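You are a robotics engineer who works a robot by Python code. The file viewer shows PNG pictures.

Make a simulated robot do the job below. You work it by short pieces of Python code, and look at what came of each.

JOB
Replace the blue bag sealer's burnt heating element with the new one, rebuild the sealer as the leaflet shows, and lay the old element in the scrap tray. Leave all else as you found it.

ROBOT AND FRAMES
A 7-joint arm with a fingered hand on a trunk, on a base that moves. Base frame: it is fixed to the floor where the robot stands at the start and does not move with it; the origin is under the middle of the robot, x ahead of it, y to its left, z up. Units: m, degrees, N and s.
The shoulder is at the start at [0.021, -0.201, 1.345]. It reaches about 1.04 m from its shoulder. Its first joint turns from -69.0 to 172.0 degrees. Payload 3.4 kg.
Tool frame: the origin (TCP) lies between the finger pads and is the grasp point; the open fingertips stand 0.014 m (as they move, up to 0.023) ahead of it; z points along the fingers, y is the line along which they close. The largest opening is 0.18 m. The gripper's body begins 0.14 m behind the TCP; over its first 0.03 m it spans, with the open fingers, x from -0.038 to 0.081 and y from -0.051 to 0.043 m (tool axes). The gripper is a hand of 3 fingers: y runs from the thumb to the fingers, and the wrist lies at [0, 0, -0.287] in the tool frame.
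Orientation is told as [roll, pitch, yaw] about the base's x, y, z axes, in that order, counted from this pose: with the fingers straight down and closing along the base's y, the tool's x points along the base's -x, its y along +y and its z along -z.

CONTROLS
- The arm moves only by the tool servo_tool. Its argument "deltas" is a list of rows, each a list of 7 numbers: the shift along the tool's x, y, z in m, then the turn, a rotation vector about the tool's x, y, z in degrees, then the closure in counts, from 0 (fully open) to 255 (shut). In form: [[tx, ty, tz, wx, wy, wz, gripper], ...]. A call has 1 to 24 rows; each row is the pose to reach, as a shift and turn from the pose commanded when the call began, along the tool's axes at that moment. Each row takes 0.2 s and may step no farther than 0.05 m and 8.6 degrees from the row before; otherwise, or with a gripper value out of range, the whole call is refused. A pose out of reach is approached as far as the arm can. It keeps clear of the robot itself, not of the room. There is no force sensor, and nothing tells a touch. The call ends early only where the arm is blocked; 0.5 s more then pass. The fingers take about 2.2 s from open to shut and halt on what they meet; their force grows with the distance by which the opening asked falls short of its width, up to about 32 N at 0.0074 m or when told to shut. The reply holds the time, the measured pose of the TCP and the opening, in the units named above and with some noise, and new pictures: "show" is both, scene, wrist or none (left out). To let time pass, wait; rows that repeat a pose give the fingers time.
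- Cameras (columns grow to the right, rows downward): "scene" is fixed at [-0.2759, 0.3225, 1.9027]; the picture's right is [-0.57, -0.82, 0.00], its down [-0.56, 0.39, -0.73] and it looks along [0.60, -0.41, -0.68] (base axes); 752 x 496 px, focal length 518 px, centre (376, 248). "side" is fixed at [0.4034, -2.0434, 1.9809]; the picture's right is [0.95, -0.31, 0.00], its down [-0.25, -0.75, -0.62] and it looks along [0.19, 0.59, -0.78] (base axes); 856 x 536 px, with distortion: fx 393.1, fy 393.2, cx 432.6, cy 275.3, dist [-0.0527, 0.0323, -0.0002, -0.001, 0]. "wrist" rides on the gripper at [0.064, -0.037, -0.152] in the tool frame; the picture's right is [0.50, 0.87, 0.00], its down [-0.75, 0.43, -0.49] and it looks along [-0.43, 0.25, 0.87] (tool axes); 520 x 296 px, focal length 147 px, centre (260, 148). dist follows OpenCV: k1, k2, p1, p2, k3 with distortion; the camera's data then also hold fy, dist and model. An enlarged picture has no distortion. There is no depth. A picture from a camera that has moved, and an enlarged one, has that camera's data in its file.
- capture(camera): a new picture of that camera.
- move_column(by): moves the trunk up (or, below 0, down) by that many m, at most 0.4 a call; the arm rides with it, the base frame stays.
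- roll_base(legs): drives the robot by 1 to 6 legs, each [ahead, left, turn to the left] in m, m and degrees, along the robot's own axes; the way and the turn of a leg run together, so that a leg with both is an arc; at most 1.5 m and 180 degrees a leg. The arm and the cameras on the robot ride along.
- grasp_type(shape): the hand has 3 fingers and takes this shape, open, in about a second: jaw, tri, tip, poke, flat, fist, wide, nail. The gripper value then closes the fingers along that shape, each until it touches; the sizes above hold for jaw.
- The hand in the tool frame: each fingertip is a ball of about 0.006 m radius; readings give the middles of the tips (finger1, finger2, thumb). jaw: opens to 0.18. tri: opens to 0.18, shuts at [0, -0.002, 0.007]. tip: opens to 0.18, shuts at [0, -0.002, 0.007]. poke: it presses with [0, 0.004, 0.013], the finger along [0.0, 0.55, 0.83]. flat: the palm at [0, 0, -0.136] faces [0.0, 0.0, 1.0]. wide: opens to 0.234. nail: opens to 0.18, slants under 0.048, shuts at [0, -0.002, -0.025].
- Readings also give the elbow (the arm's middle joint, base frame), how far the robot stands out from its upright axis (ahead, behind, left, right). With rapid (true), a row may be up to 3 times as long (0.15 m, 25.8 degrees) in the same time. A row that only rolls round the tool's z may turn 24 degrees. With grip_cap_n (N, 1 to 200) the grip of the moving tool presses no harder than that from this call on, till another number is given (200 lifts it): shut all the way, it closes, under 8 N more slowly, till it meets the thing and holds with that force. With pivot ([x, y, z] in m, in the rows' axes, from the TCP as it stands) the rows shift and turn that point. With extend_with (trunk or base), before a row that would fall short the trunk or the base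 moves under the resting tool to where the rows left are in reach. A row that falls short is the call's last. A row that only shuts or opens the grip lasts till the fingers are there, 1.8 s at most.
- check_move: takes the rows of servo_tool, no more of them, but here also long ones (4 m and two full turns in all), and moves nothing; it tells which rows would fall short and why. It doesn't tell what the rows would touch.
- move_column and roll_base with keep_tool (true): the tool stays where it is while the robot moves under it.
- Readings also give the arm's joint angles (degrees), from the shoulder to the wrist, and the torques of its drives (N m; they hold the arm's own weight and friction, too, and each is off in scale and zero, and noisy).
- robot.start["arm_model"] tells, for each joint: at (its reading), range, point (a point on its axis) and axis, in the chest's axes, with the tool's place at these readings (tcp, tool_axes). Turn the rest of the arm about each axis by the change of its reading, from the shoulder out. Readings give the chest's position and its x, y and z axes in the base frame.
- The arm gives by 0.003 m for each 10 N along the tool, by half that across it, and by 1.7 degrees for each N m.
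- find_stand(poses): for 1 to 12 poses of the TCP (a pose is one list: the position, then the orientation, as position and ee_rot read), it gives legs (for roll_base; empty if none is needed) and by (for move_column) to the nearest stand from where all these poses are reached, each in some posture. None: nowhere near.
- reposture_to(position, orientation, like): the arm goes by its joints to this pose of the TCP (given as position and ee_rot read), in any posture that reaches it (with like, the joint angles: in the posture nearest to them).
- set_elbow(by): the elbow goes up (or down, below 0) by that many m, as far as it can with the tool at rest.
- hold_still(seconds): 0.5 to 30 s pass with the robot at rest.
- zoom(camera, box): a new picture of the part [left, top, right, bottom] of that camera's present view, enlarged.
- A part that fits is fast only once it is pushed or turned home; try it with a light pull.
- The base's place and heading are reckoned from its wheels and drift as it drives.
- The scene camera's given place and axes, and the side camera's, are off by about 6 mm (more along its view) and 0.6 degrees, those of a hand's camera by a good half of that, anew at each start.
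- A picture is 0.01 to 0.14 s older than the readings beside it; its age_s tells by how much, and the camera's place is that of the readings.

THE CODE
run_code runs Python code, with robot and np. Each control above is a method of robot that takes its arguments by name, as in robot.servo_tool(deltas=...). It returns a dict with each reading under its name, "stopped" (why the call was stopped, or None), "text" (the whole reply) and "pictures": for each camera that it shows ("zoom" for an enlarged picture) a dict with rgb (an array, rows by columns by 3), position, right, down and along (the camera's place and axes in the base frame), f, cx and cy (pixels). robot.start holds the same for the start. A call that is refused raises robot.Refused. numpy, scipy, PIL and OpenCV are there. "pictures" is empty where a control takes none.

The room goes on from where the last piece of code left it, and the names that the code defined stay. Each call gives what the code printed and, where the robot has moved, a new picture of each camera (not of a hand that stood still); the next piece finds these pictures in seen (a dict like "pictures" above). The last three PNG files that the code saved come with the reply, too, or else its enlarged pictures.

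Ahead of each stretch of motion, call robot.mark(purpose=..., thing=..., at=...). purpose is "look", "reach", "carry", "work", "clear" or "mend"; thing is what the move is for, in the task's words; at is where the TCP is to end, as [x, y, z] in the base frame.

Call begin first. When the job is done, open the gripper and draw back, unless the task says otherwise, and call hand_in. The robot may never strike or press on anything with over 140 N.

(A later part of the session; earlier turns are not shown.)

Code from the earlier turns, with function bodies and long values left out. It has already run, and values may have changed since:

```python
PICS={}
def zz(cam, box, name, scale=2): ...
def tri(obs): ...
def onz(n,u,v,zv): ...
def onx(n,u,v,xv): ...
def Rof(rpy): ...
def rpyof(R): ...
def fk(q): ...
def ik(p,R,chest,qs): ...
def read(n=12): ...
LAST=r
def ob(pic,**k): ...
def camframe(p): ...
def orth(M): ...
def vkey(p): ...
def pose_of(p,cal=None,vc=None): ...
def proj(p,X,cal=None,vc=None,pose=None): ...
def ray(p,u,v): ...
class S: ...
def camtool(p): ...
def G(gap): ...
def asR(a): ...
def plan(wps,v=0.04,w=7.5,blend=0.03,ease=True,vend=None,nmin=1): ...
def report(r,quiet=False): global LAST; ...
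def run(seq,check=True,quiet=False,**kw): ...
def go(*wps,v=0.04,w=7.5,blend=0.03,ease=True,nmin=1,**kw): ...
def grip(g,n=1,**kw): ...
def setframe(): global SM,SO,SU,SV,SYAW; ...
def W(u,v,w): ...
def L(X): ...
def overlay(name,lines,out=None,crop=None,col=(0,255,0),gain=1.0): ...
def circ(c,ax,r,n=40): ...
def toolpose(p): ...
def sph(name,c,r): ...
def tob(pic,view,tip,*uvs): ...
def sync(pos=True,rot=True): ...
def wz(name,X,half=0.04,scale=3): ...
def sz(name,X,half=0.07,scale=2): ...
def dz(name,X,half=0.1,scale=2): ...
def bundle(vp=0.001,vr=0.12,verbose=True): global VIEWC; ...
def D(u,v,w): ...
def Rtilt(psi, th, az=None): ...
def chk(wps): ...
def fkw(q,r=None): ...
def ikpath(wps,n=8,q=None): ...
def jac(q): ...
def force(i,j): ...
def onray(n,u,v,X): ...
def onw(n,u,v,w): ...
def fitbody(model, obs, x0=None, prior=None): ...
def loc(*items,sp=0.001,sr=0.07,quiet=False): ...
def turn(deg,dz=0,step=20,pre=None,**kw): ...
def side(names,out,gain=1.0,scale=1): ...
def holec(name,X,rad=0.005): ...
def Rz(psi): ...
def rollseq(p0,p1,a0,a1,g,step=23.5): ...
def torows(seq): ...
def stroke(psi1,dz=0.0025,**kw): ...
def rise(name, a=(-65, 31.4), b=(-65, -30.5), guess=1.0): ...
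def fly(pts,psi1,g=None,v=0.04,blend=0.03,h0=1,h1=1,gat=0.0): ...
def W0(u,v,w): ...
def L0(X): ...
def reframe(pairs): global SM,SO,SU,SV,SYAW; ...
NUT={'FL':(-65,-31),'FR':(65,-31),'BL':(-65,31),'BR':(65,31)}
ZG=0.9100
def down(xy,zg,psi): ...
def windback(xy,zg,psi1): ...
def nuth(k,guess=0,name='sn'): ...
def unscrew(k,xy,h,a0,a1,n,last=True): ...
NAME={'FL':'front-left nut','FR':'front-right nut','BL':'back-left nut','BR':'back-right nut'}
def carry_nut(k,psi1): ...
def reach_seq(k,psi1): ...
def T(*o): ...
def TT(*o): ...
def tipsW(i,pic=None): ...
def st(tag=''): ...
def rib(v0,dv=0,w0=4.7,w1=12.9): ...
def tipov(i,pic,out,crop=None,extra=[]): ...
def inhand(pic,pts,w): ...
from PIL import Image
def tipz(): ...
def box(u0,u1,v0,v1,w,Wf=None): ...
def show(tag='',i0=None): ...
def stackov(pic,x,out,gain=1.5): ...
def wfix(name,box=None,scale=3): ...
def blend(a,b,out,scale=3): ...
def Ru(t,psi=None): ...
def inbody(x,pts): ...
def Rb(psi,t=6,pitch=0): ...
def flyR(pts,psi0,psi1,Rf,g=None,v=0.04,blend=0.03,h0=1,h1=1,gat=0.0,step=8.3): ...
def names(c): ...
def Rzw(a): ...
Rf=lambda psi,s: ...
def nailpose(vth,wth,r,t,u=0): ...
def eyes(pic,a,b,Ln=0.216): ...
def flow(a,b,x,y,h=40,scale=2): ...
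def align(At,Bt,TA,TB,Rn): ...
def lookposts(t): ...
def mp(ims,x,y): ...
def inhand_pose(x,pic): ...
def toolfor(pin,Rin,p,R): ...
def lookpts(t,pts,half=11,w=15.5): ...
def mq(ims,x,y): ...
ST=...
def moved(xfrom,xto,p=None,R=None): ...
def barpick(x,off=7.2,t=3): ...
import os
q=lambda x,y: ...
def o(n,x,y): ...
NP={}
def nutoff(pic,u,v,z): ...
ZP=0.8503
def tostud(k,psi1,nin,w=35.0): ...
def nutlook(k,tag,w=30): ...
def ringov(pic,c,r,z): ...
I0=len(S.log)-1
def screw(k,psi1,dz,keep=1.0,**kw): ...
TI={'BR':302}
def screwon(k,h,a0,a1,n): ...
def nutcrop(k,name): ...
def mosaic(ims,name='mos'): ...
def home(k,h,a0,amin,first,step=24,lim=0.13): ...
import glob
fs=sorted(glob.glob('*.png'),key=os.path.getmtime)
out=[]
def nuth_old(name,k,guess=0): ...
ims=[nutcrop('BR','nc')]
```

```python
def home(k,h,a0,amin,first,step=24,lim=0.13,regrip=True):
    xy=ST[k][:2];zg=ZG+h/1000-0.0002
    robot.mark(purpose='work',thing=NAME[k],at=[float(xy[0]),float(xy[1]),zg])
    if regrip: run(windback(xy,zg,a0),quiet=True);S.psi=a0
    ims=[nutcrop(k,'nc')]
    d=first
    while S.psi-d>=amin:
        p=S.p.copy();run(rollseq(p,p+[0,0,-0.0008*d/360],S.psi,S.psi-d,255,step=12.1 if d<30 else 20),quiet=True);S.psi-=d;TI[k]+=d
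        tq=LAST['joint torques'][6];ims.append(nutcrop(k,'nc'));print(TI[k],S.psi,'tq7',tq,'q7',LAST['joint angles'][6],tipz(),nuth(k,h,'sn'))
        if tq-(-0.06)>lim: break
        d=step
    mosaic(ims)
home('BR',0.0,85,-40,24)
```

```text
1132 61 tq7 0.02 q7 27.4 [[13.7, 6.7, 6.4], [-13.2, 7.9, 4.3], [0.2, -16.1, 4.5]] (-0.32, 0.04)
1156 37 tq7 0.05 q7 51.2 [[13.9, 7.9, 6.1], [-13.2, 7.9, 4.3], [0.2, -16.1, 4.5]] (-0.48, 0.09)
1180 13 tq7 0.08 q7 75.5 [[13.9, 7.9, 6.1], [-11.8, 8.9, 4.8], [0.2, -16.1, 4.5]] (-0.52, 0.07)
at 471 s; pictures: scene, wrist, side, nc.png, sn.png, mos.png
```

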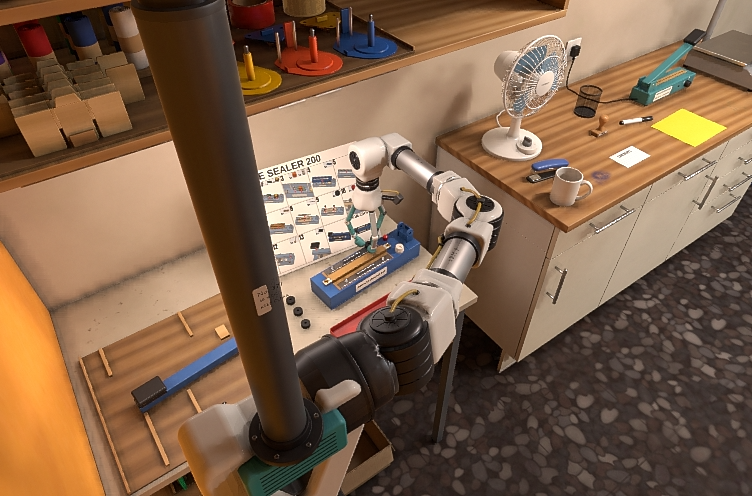

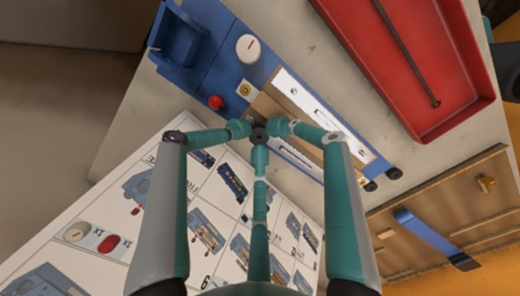

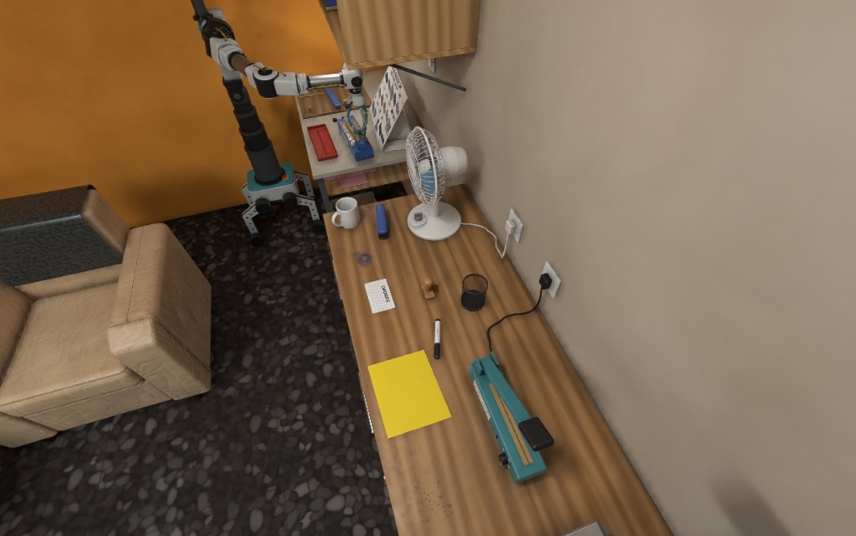

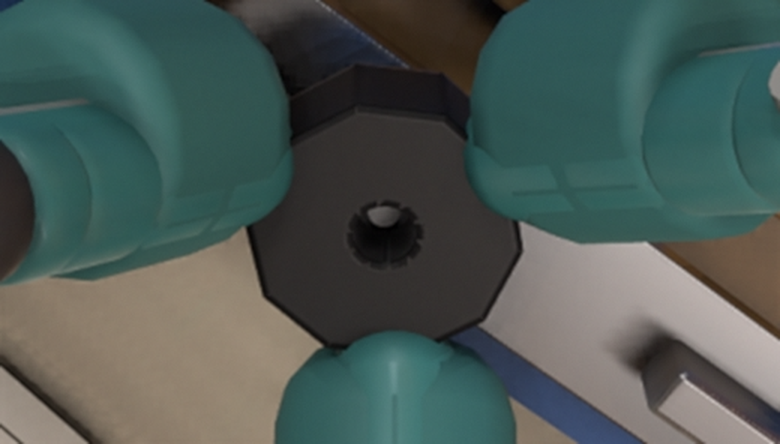

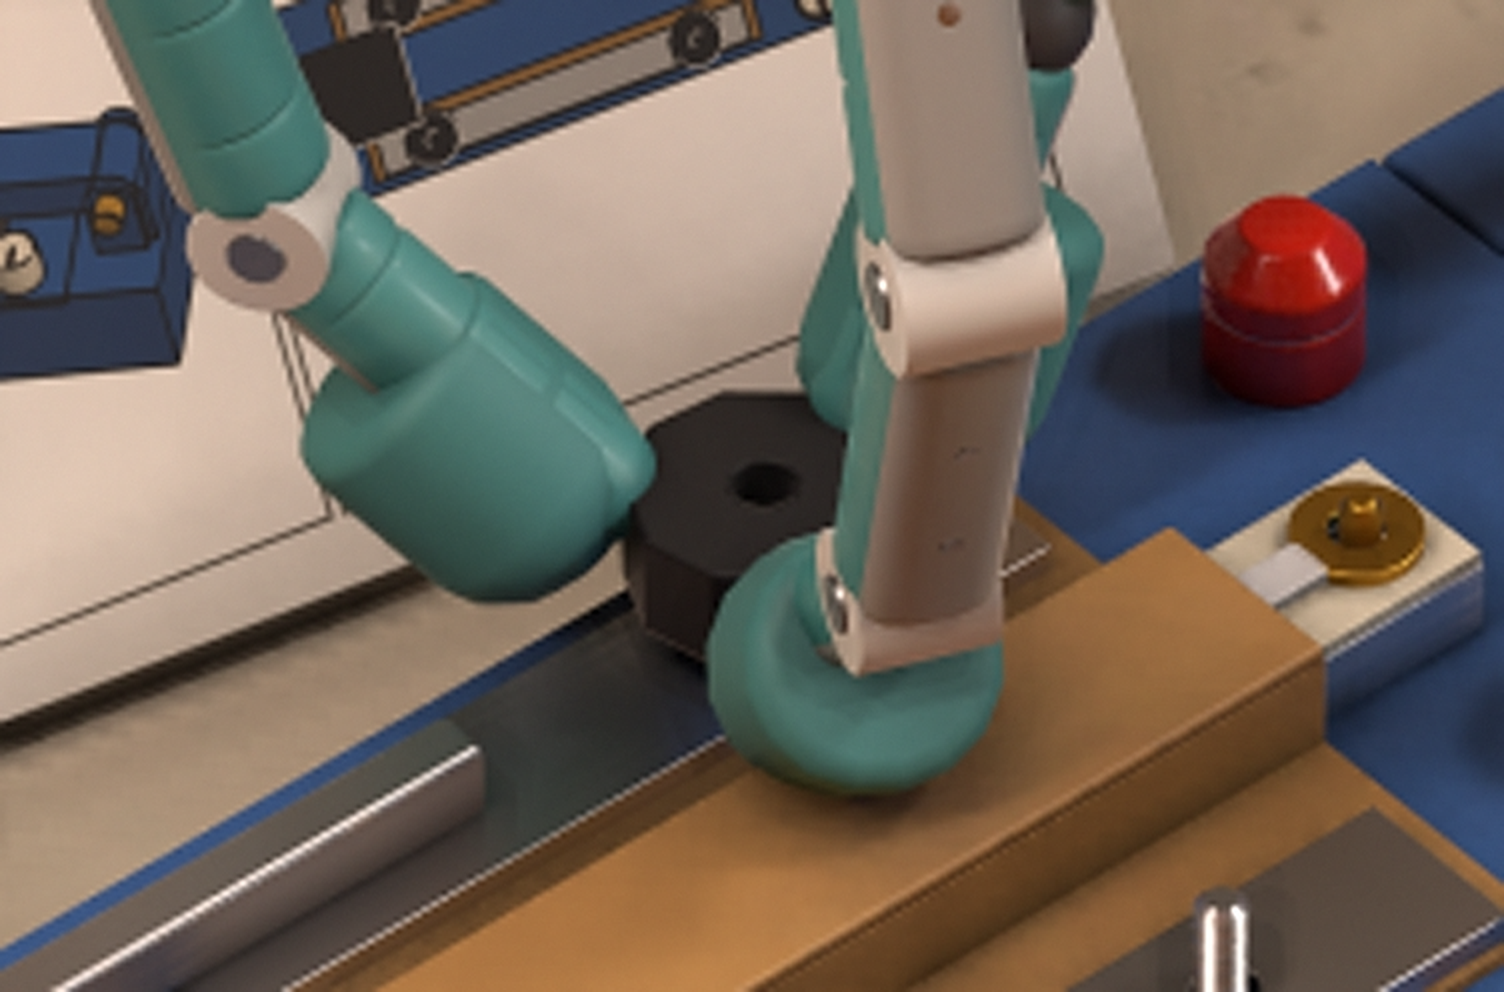

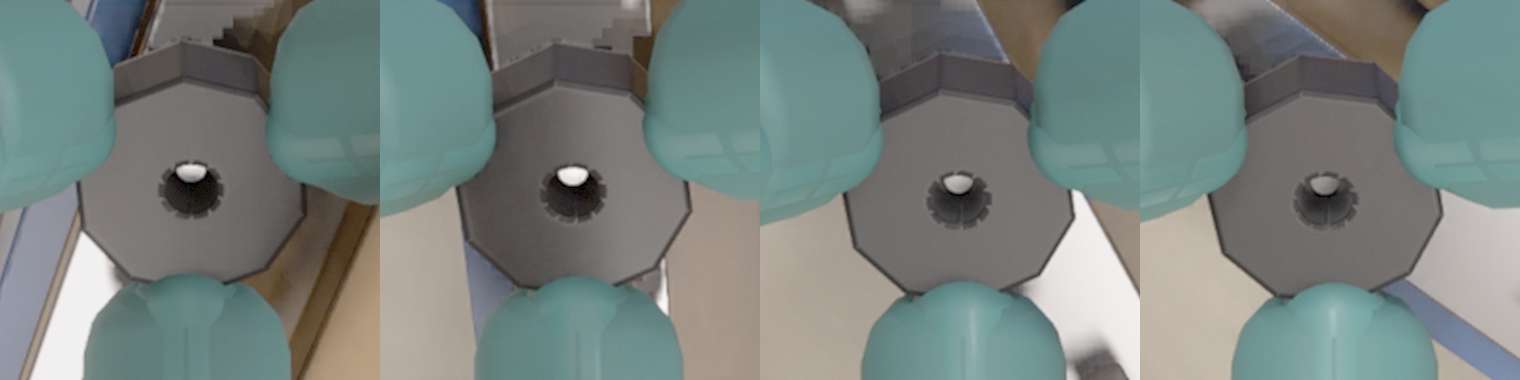

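```python
def fetch(k,psi1=140,off=(0.0027,-0.0003)):
    p=S.p.copy();t=NP[k][:2]+off;a=S.psi
    robot.mark(purpose='clear',thing='tightened nut',at=[float(x) for x in p+[0,0,0.02]])
    run([(p+[0,0,0.003],Rz(a),G(0.027)),(p+[0,0,0.008],Rz(a),G(0.033))],quiet=True) if False else None
    first=[(p+[0,0,0.003],Rz(a),G(0.027)),(p+[0,0,0.009],Rz(a),G(0.033))]
    S.p=p+[0,0,0.009];S.g=G(0.034)
    d=t-p[:2];d/=np.linalg.norm(d)
    n=int(np.ceil(abs(psi1-a)/8.45))+1
    base=plan([(q,None,None) for q in [np.r_[p[:2]+0.004*d,0.940],np.r_[t-0.03*d,0.936],np.r_[t,0.885],np.r_[t,0.866]]],[0.02,0.04,0.035,0.02],7.5,0.025,False,nmin=n)
    S.p=p;S.g=255;m=len(base)
    seq=first+[(q,Rz(a+(psi1-a)*min(1,(i+1)/(m-1))),G(0.034)) for i,(q,_,_) in enumerate(base)]
    R=Rz(psi1);seq+=[(np.r_[t,0.858],R,G(0.033)),(np.r_[t,0.853],R,G(0.031)),(np.r_[t,ZP+0.0005],R,G(0.028)),(np.r_[t,ZP],R,G(0.026)),(np.r_[t,ZP],R,255)]
    robot.mark(purpose='reach',thing=NAME[k],at=[float(t[0]),float(t[1]),ZP])
    print(len(seq));run(seq,grip_cap_n=16);S.psi=psi1
    wz('wn2',np.r_[t,0.8465],0.035,3)
ZP=0.8497
fetch('FR',138)
```

```text
23
t 476.3 stop None | cmd [ 0.5174 -0.0037  0.8497] [  0.   0. 138.] | read-cmd [-1.6  1.9 -0.9] cam-cmd [-1.5 -0.3 -1.1] [0.08 0.41 0.16]
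  gap 0.0244 tips [[12.6, 7.4, 5.4], [-13.3, 8.5, 7.0], [0.2, -16.1, 4.5]] q [68.9, 59.1, -79.8, 103.4, -103.3, 84.0, -4.0] tq [16.74, 5.4, 9.04, 2.72, 0.97, 0.04, -0.06]
at 476 s; pictures: scene, wrist, side, wn2.png
```

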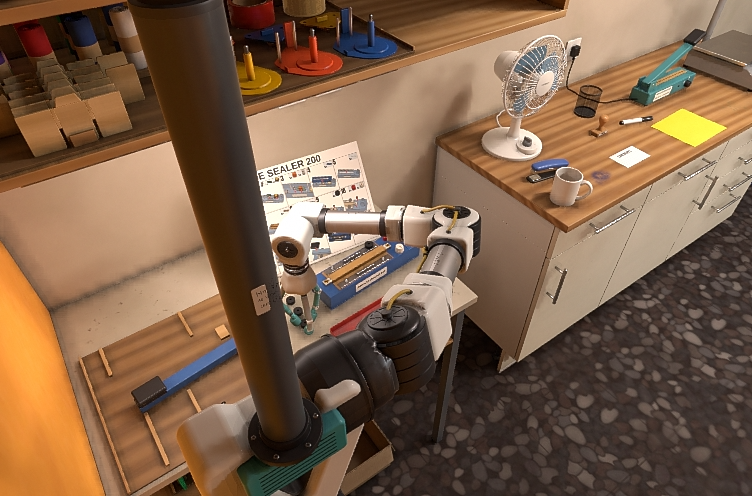

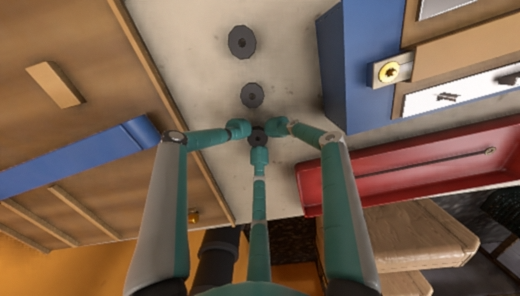

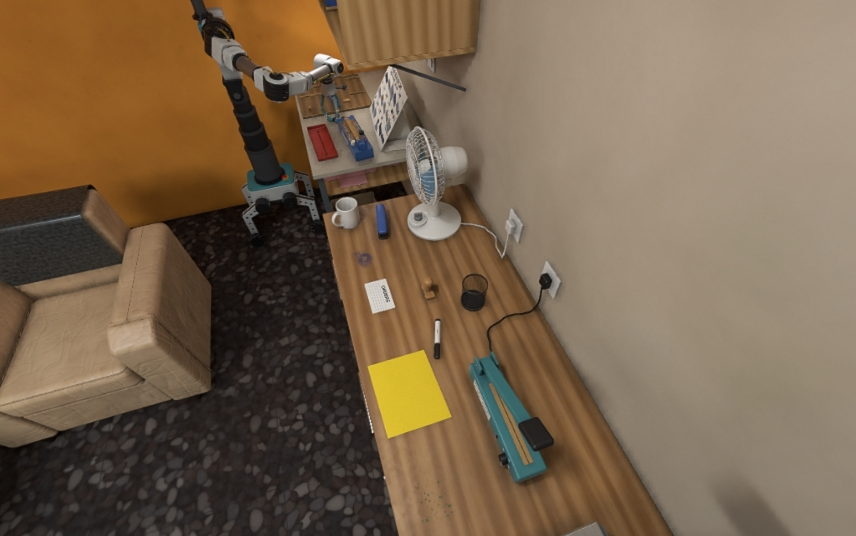

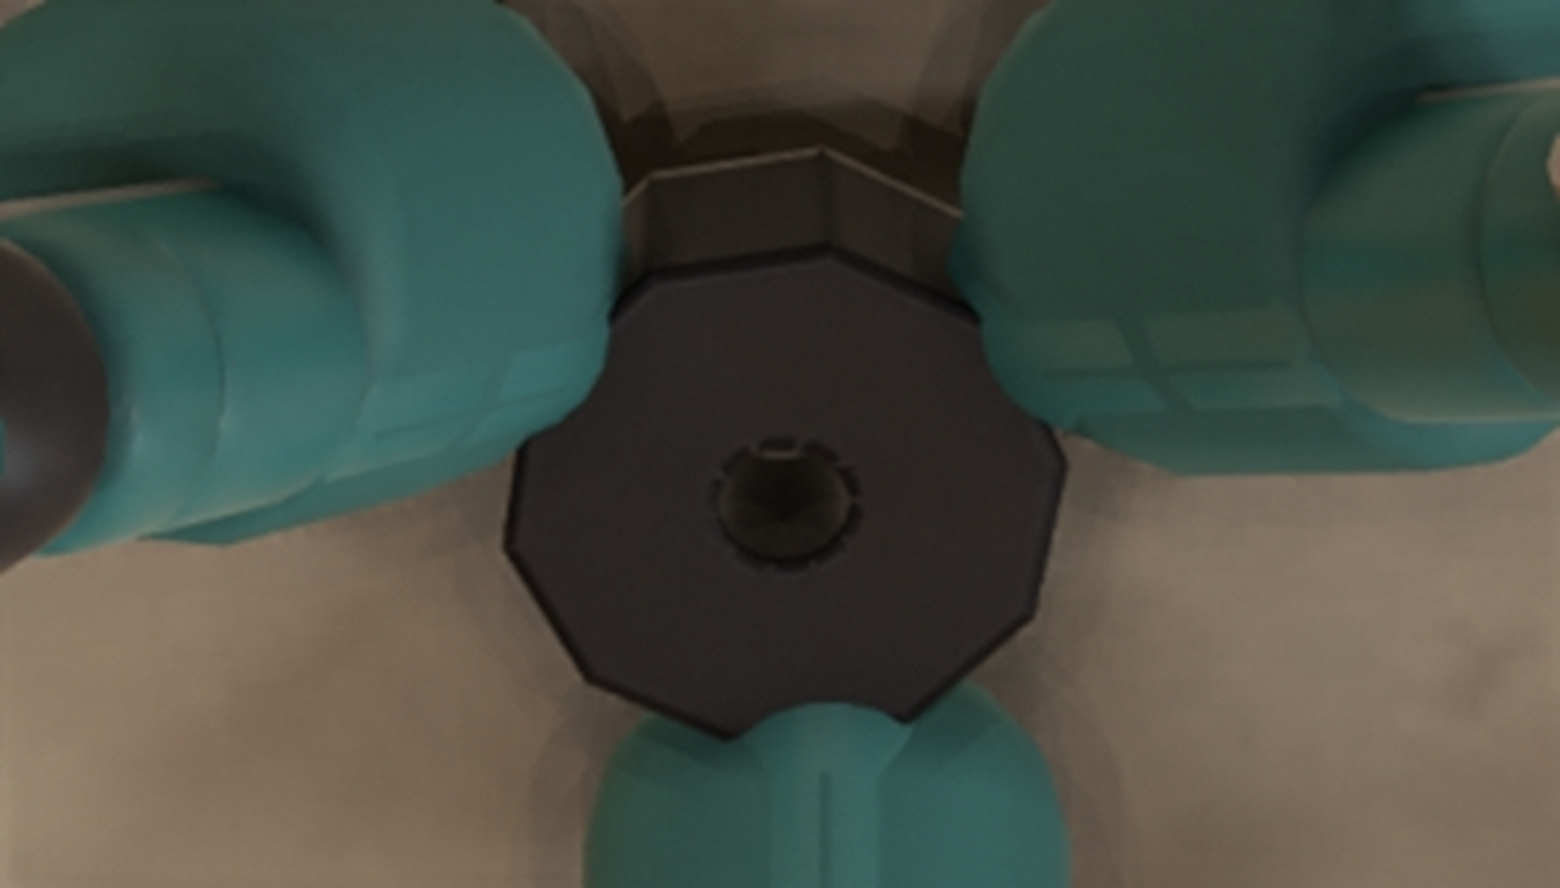

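```python
d,X=nutoff('wn2',785,504,0.8464);tp,tR=toolpose(PICS['wn2']);nin=tR.T@(X-tp);print('in hand',nin*1000)
nin[1]-=0.0006
tostud('FR',258,nin,w=33.5);nutlook('FR','n3')
```

```text
in hand [-1.3961 -0.4839  2.2454]
18
t 480.6 stop None | cmd [ 0.5561 -0.2753  0.9225] [   0.    0. -102.] | read-cmd [ 1.3  2.2 -0.4] cam-cmd [ 0.1 -0.9  0.1] [-0.16  0.23  0.18]
  gap 0.0235 tips [[11.7, 6.8, 5.9], [-13.6, 8.1, 6.7], [-0.3, -16.3, 5.7]] q [77.6, 75.3, -79.5, 78.3, -93.2, 86.5, -165.4] tq [13.67, 4.91, 9.23, 1.6, 0.92, 0.02, -0.02]
at 481 s; pictures: scene, wrist, side, wn3.png, sn3.png, dn3.png
```

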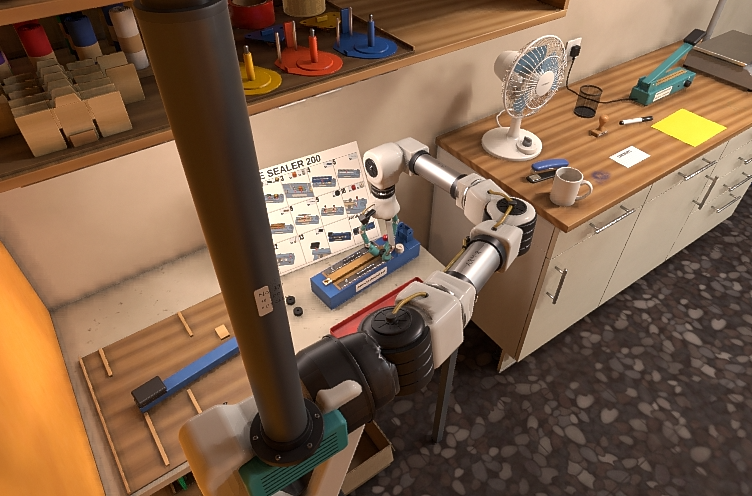

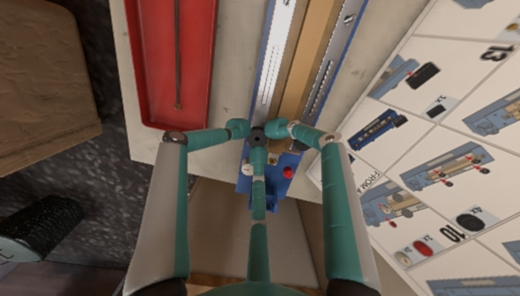

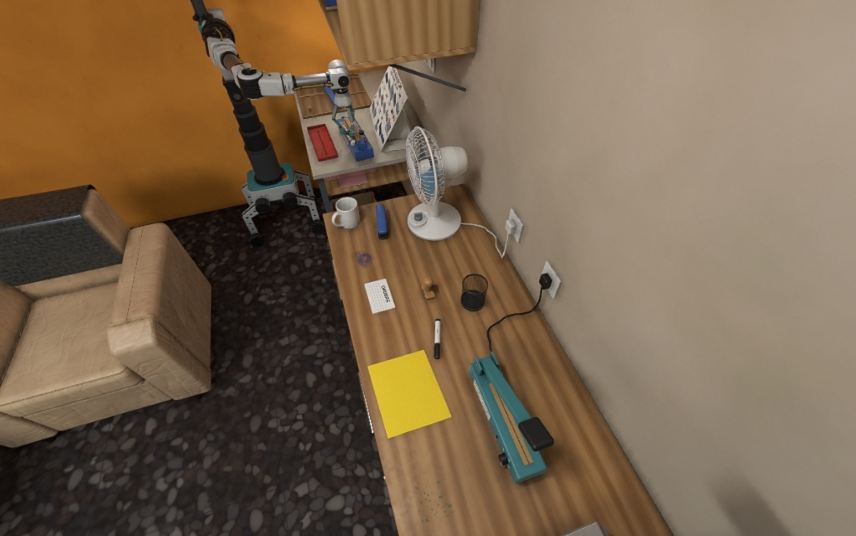

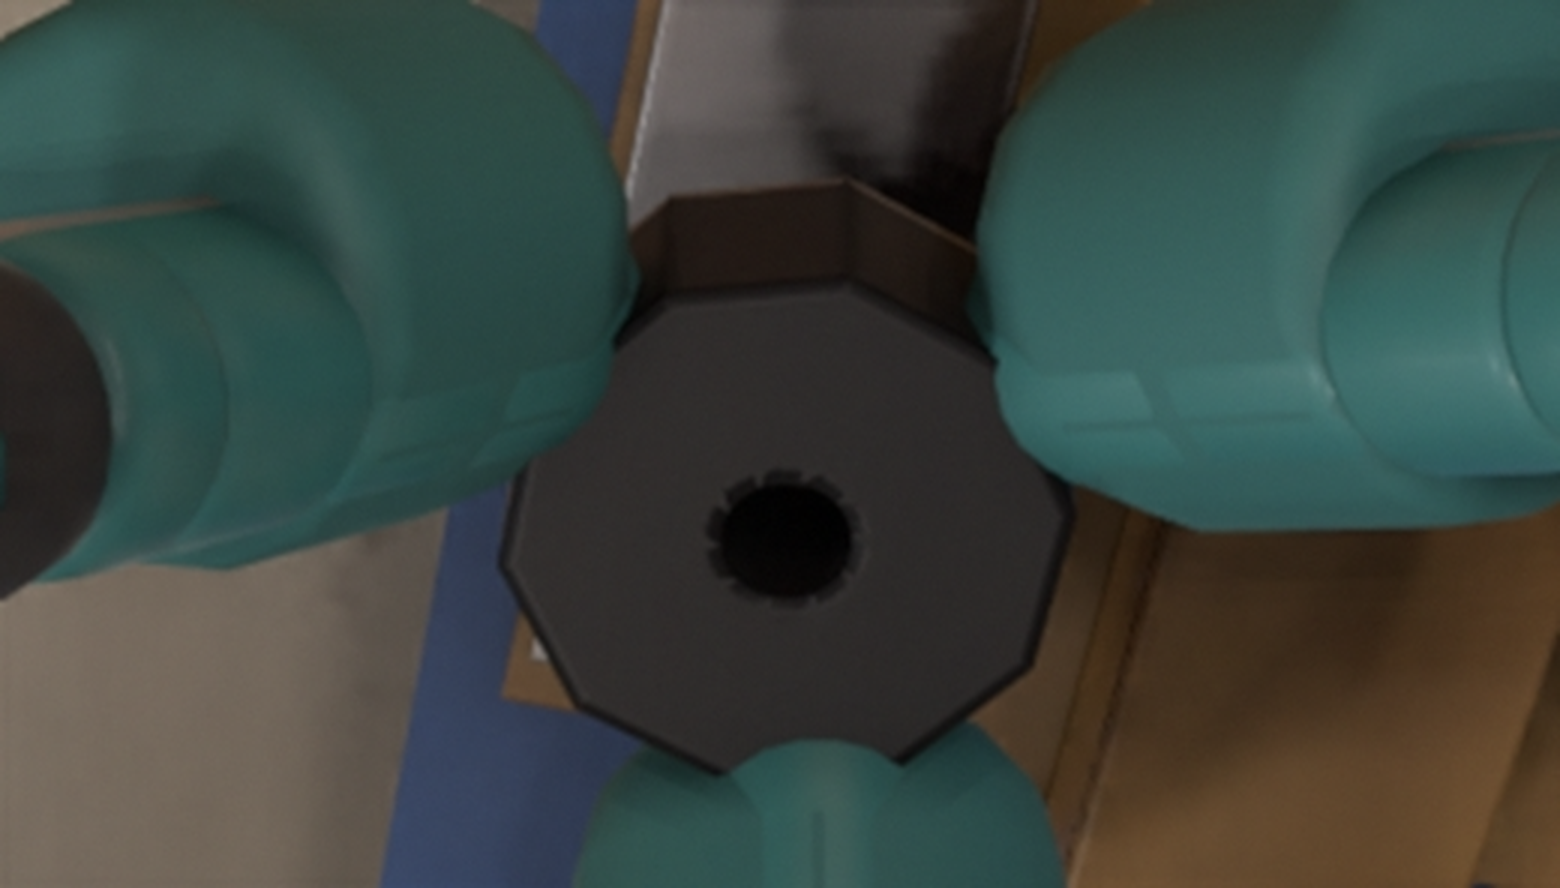

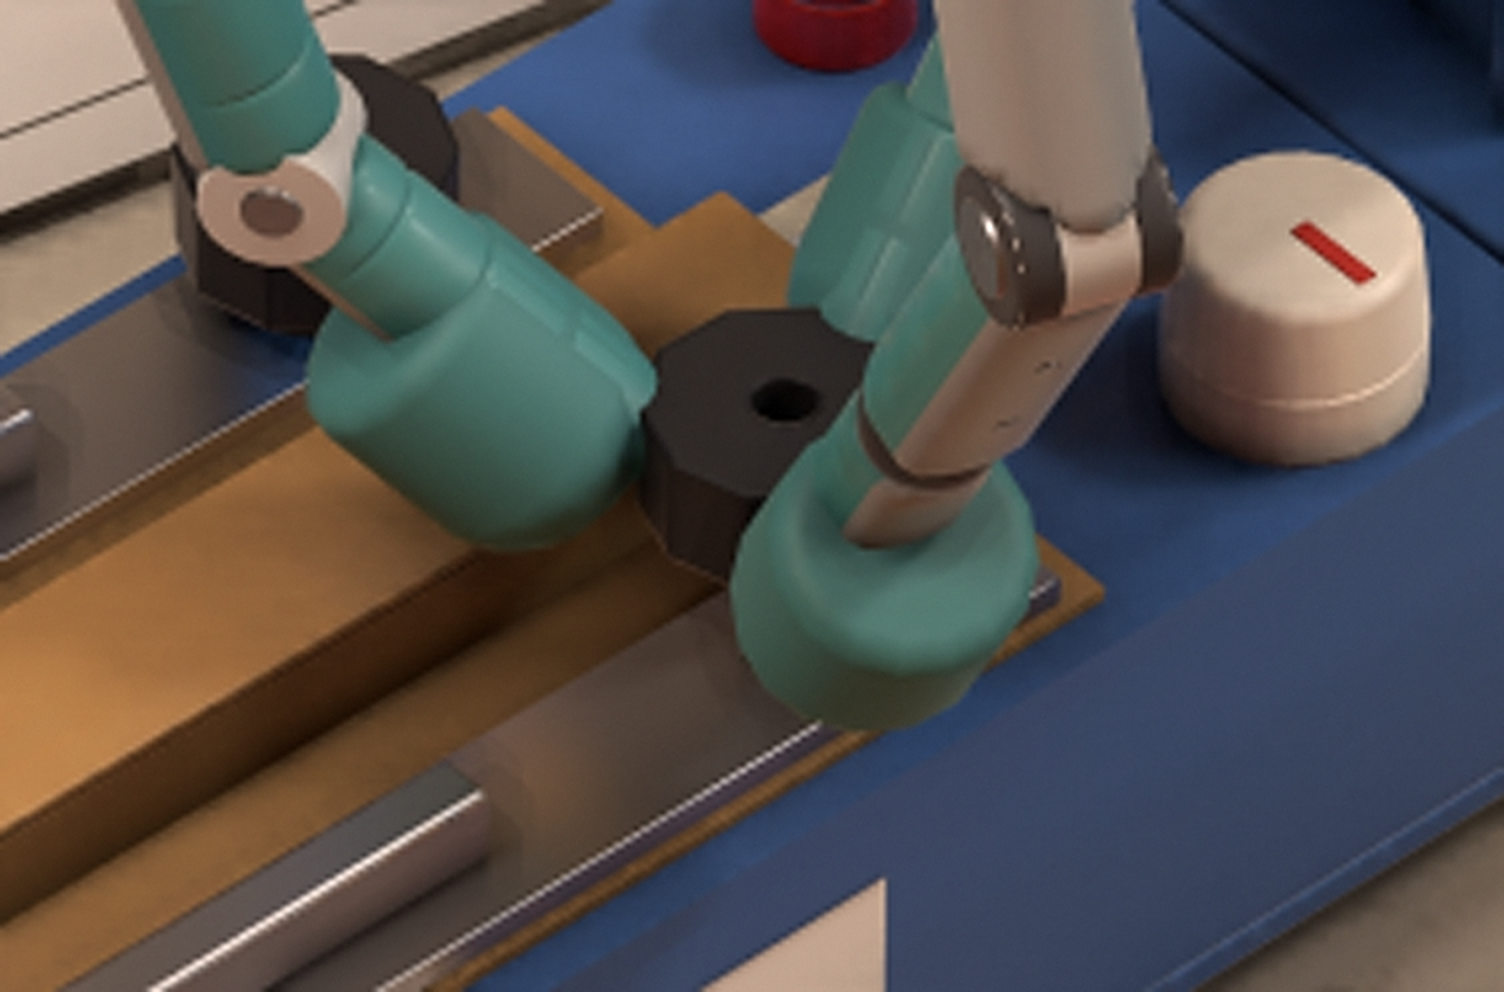

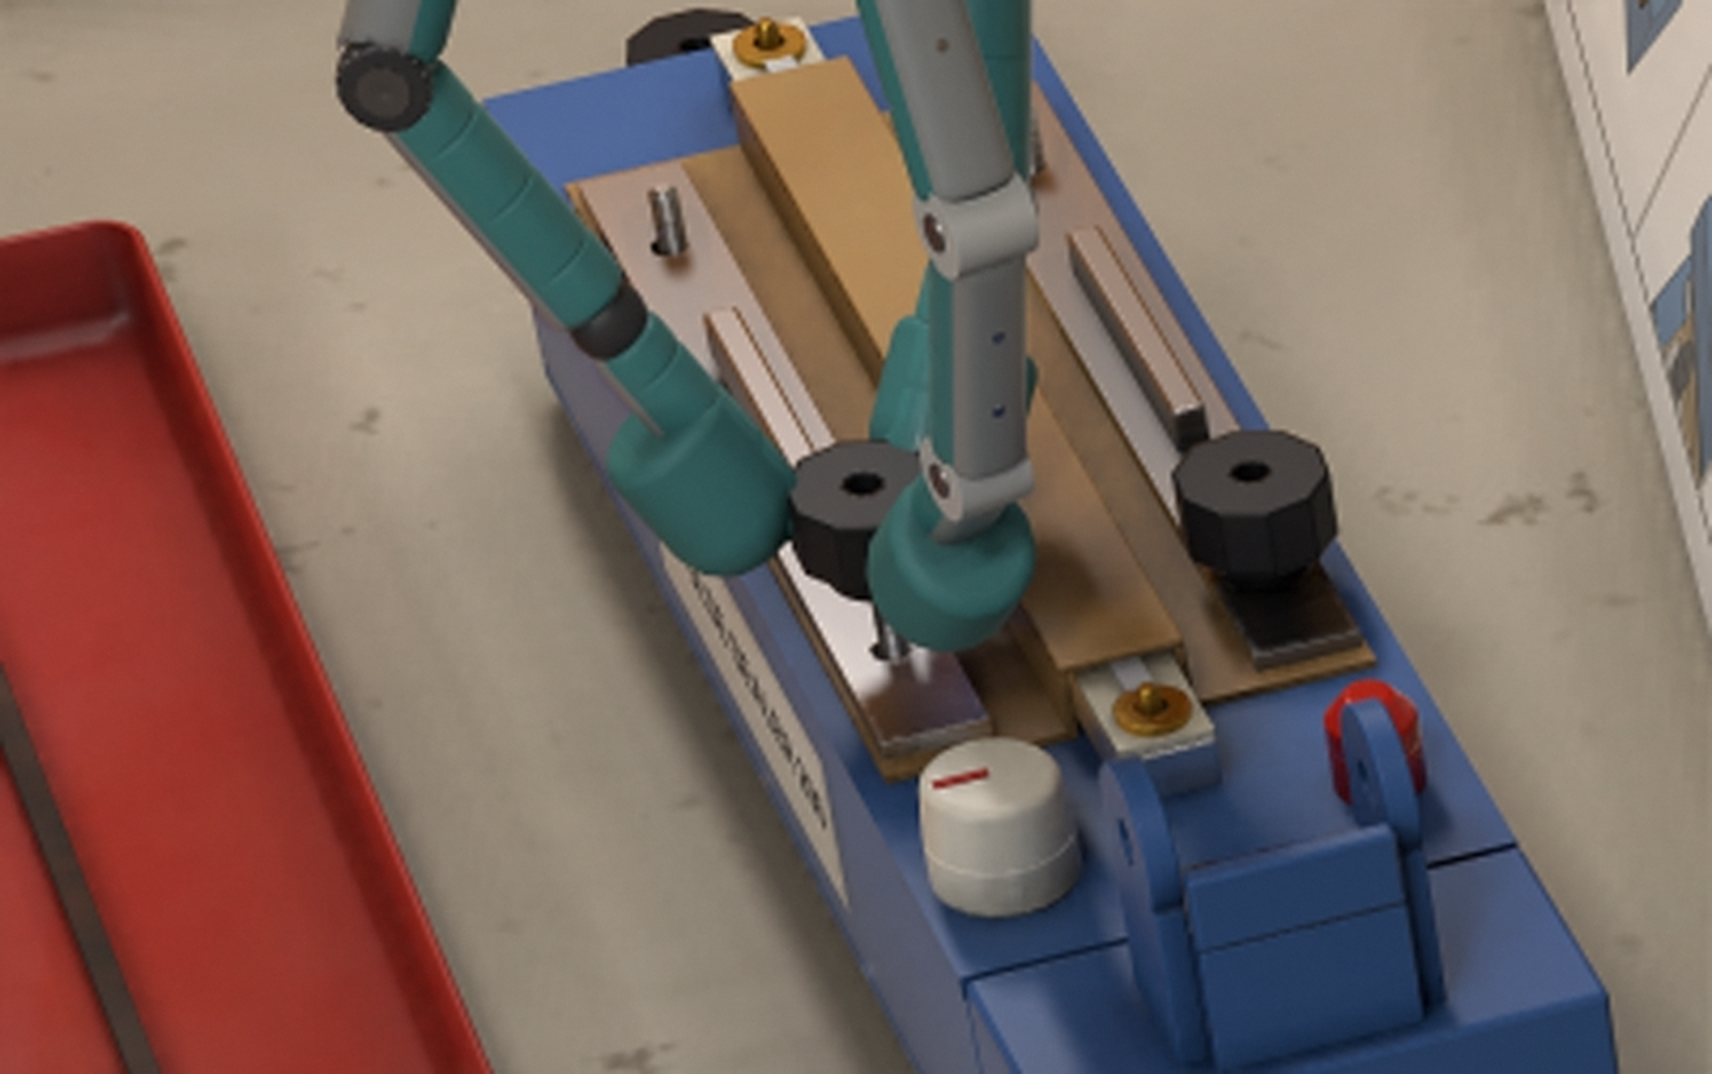

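```python
def seat(k,so,do,wo,h0):
    global I0
    X,e=tri([('sn3',*so),('dn3',*do)]);X3,e3=tri([('sn3',*so),('dn3',*do),('wn3',*wo)]);d=ST[k]-X;d[2]=0
    print('bore',L(X).round(2),L(X3).round(2),np.round(e,5),'shift',(d@SM*1000).round(2))
    assert np.linalg.norm(d)<0.004 and max(e)<0.0005
    I0=len(S.log)-1;top=L(X)[2];p1=S.p+d
    ds=np.arange(1,6)/5*(top-27.8);run([(p1+D(0,0,-x),S.R,255) for x in [0.8]+list(ds)],quiet=True);show()
    h=nuth(k,6.6);print('h',h);F=force(I0,-1)[0]
    if F[2]<-2 or abs(h[0]-6.6)>1.3: print('LOOK');return False
    rest=h[0]-(h0+2.4)+0.7;p1=S.p.copy()
    run([(p1+D(0,0,-rest*s),S.R,255) for s in (0.4,0.75,1)],quiet=True);show();print('h',nuth(k,2.4));return True
H0={'FR':-0.03,'BR':-0.22}
seat('FR',(785,400),(862,483),(786,538),-0.03)
```

```text
bore [ 65.56 -31.35  35.03] [ 65.84 -31.09  35.08] [0. 0.] shift [-0.7   0.72  0.  ]
 t 482.1 cmd [ 63.2 -28.5  29.5] read [ 61.2 -27.7  29.2] cam [ 62.5 -27.7  29.6] [[9.4, 6.3, 4.5], [-11.0, 6.2, 5.9], [0.7, -12.9, 5.1]] [-0.  -1.3  0.5] 0.0224
h (7.86, 0.5)
 t 483.0 cmd [ 63.2 -28.5  23.3] read [ 61.6 -28.9  24.9] cam [ 64.  -27.9  24.1] [[9.4, 6.3, 4.5], [-11.0, 6.2, 5.9], [0.7, -12.9, 5.1]] [-0.5 -1.7 -1.7] 0.0221
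h (2.28, 0.16)
at 483 s; pictures: scene, wrist, side, sn.png
```

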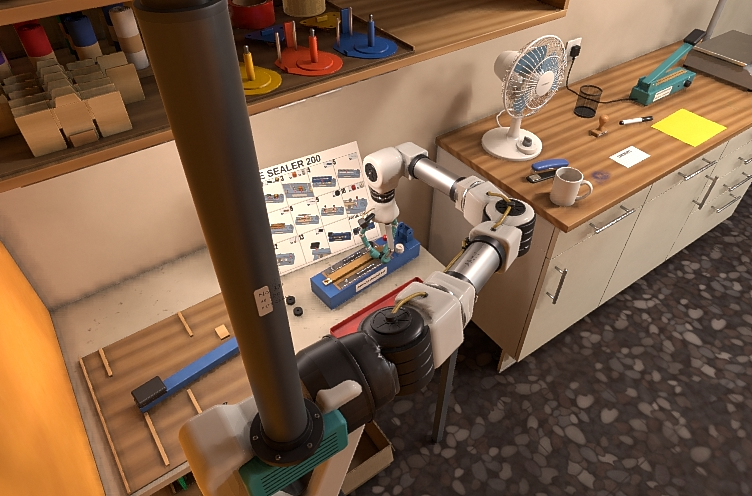

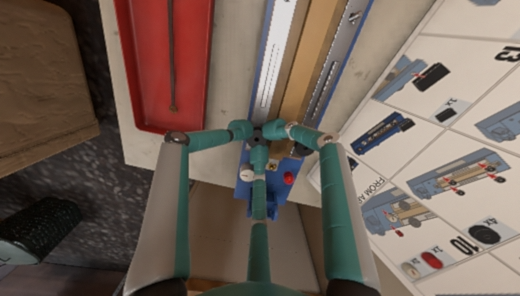

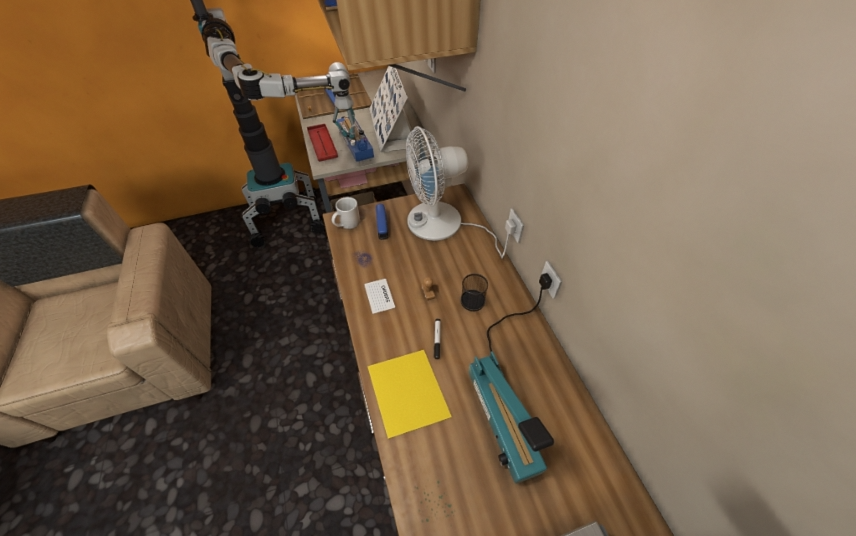

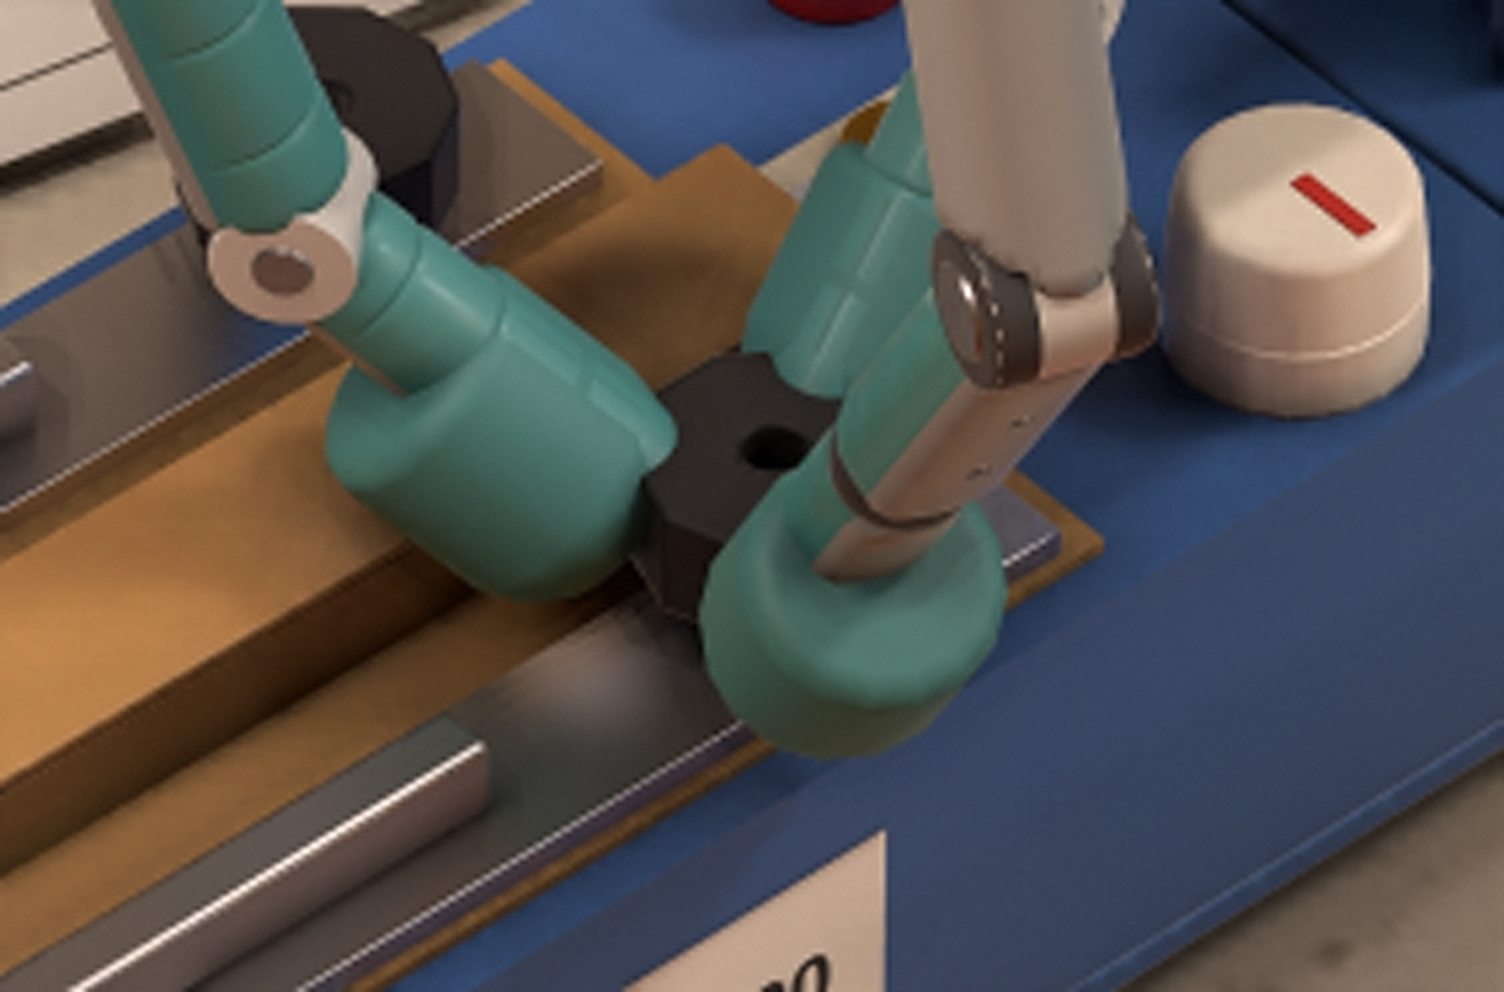

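```python
k='FR';robot.mark(purpose='work',thing=NAME[k],at=[float(ST[k][0]),float(ST[k][1]),0.9095])
screw(k,-72,-0.0006,0.75,quiet=True);TI[k]=330;show();h,e=nuth(k,1.6);print(h,e)
if 1.3<h<1.85:
    h=screwon(k,h,258,-72,2)
```

```text
t 486.7 cmd [ 62.9 -29.9  22.7] read [ 60.9 -29.6  24.5] cam [ 63.4 -29.4  23.5] [[9.4, 6.3, 4.5], [-12.2, 7.2, 4.9], [0.7, -12.9, 5.1]] [ 0.3 -2.3 -0.8] 0.0216
1.6 0.13
FR 660 h 0.9 0.1 [-1.3  0.5  0.4] 0.0256 q7 164.1 tq7 -0.07 -0.03 [[14.0, 8.0, 6.3], [-12.7, 7.6, 6.5], [-0.2, -15.2, 4.6]]
FR 990 h 0.1 0.12 [ 1.1 -1.8  2.5] 0.0271 q7 164.5 tq7 -0.07 -0.03 [[13.2, 7.9, 4.8], [-13.8, 8.0, 6.0], [-0.4, -16.3, 5.1]]
at 503 s; pictures: scene, wrist, side, sn.png
```

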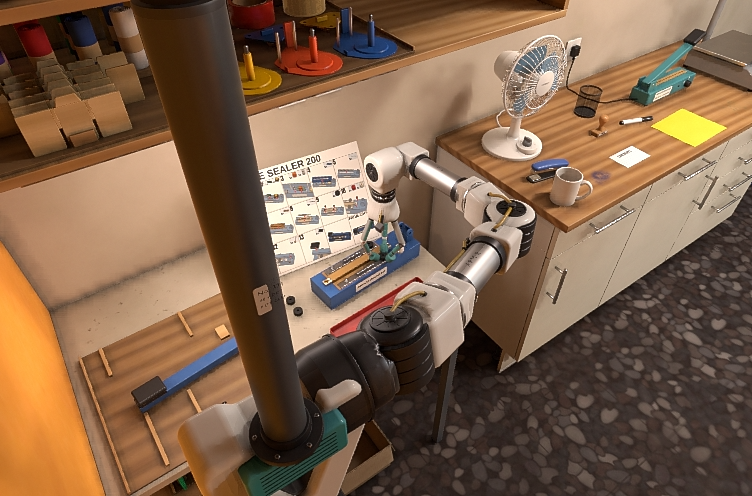

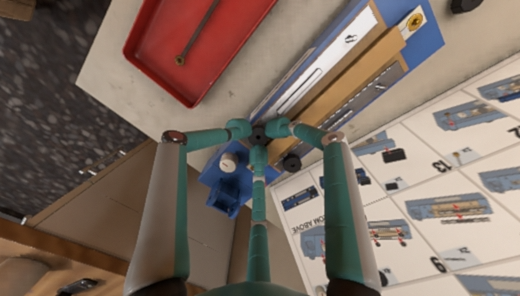

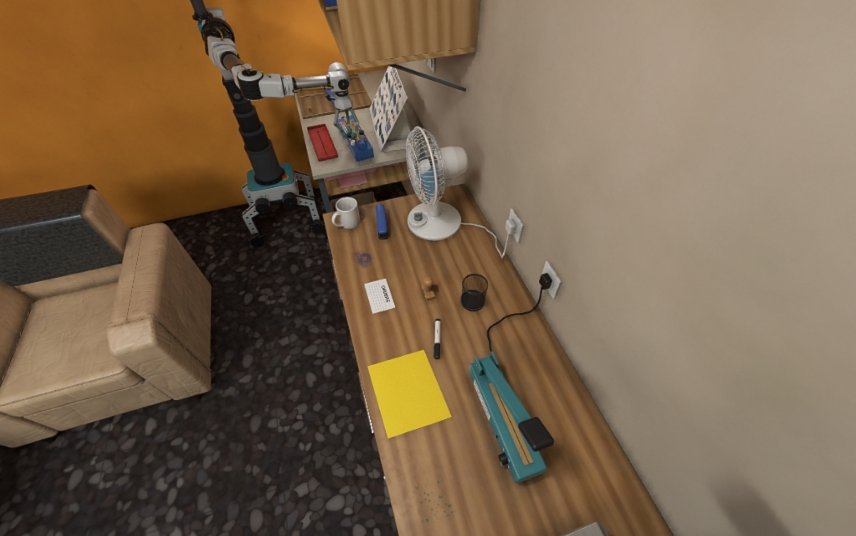

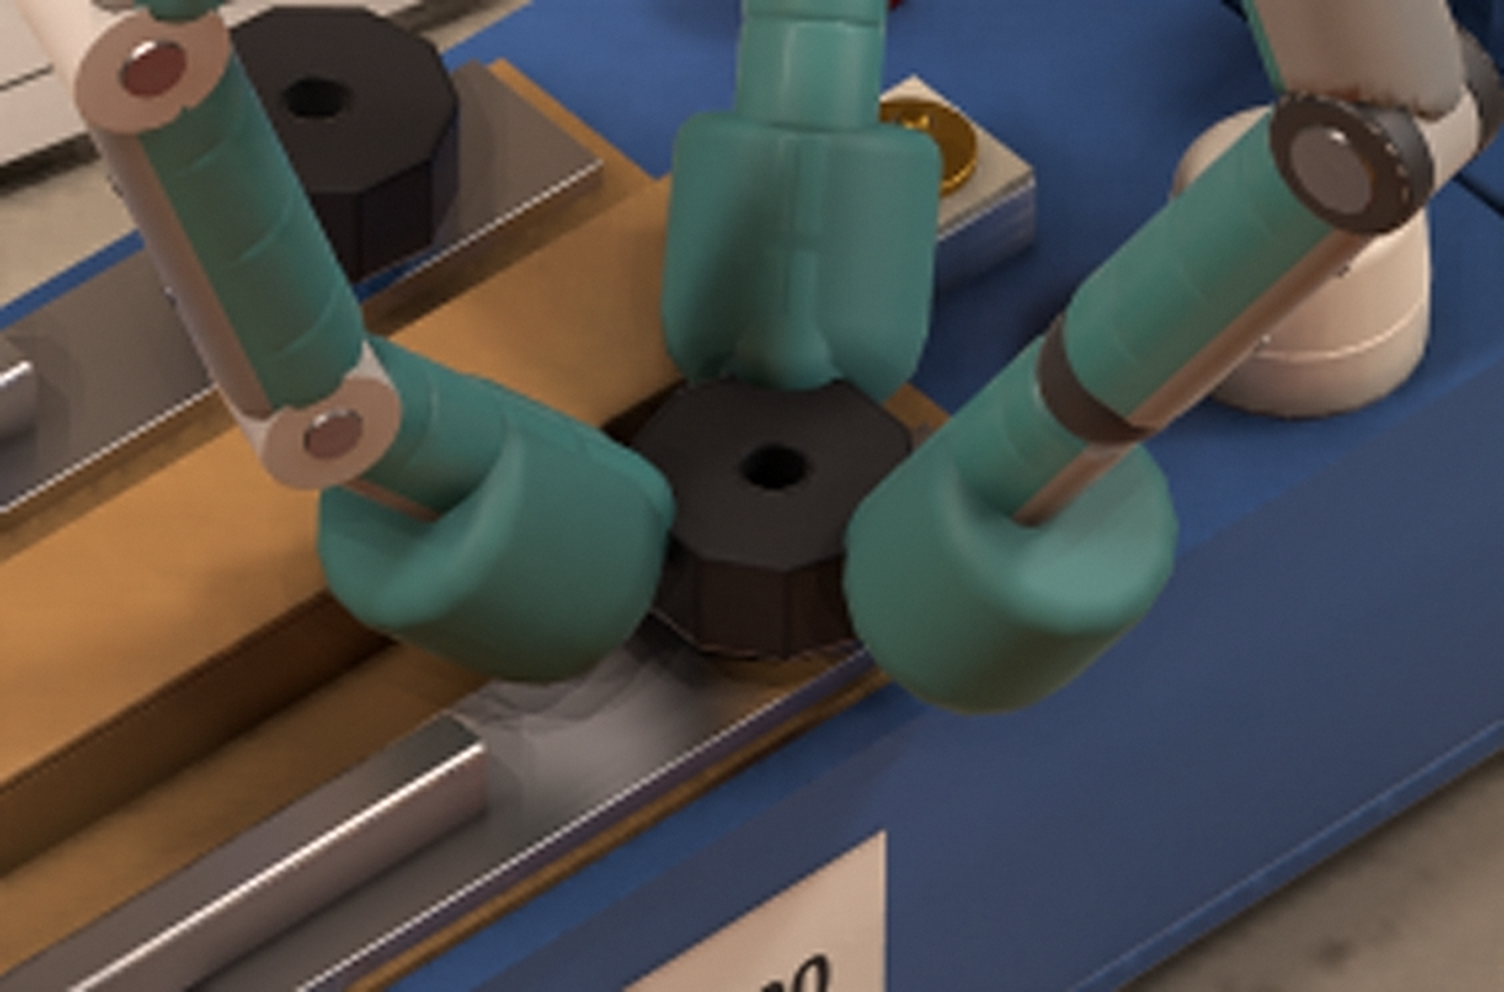

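```python
home('FR',0.1,180,-50,168,step=20,lim=0.11)
```

```text
1158 12 tq7 0.03 q7 79.6 [[14.7, 4.7, 5.9], [-10.5, 10.1, 4.5], [-0.3, -15.1, 5.0]] (-0.24, 0.14)
1178 -8 tq7 0.06 q7 99.6 [[14.1, 6.3, 6.2], [-13.1, 10.0, 6.0], [-0.3, -15.1, 5.0]] (3.12, 0.24)
at 510 s; pictures: scene, wrist, side, nc.png, sn.png, mos.png
```

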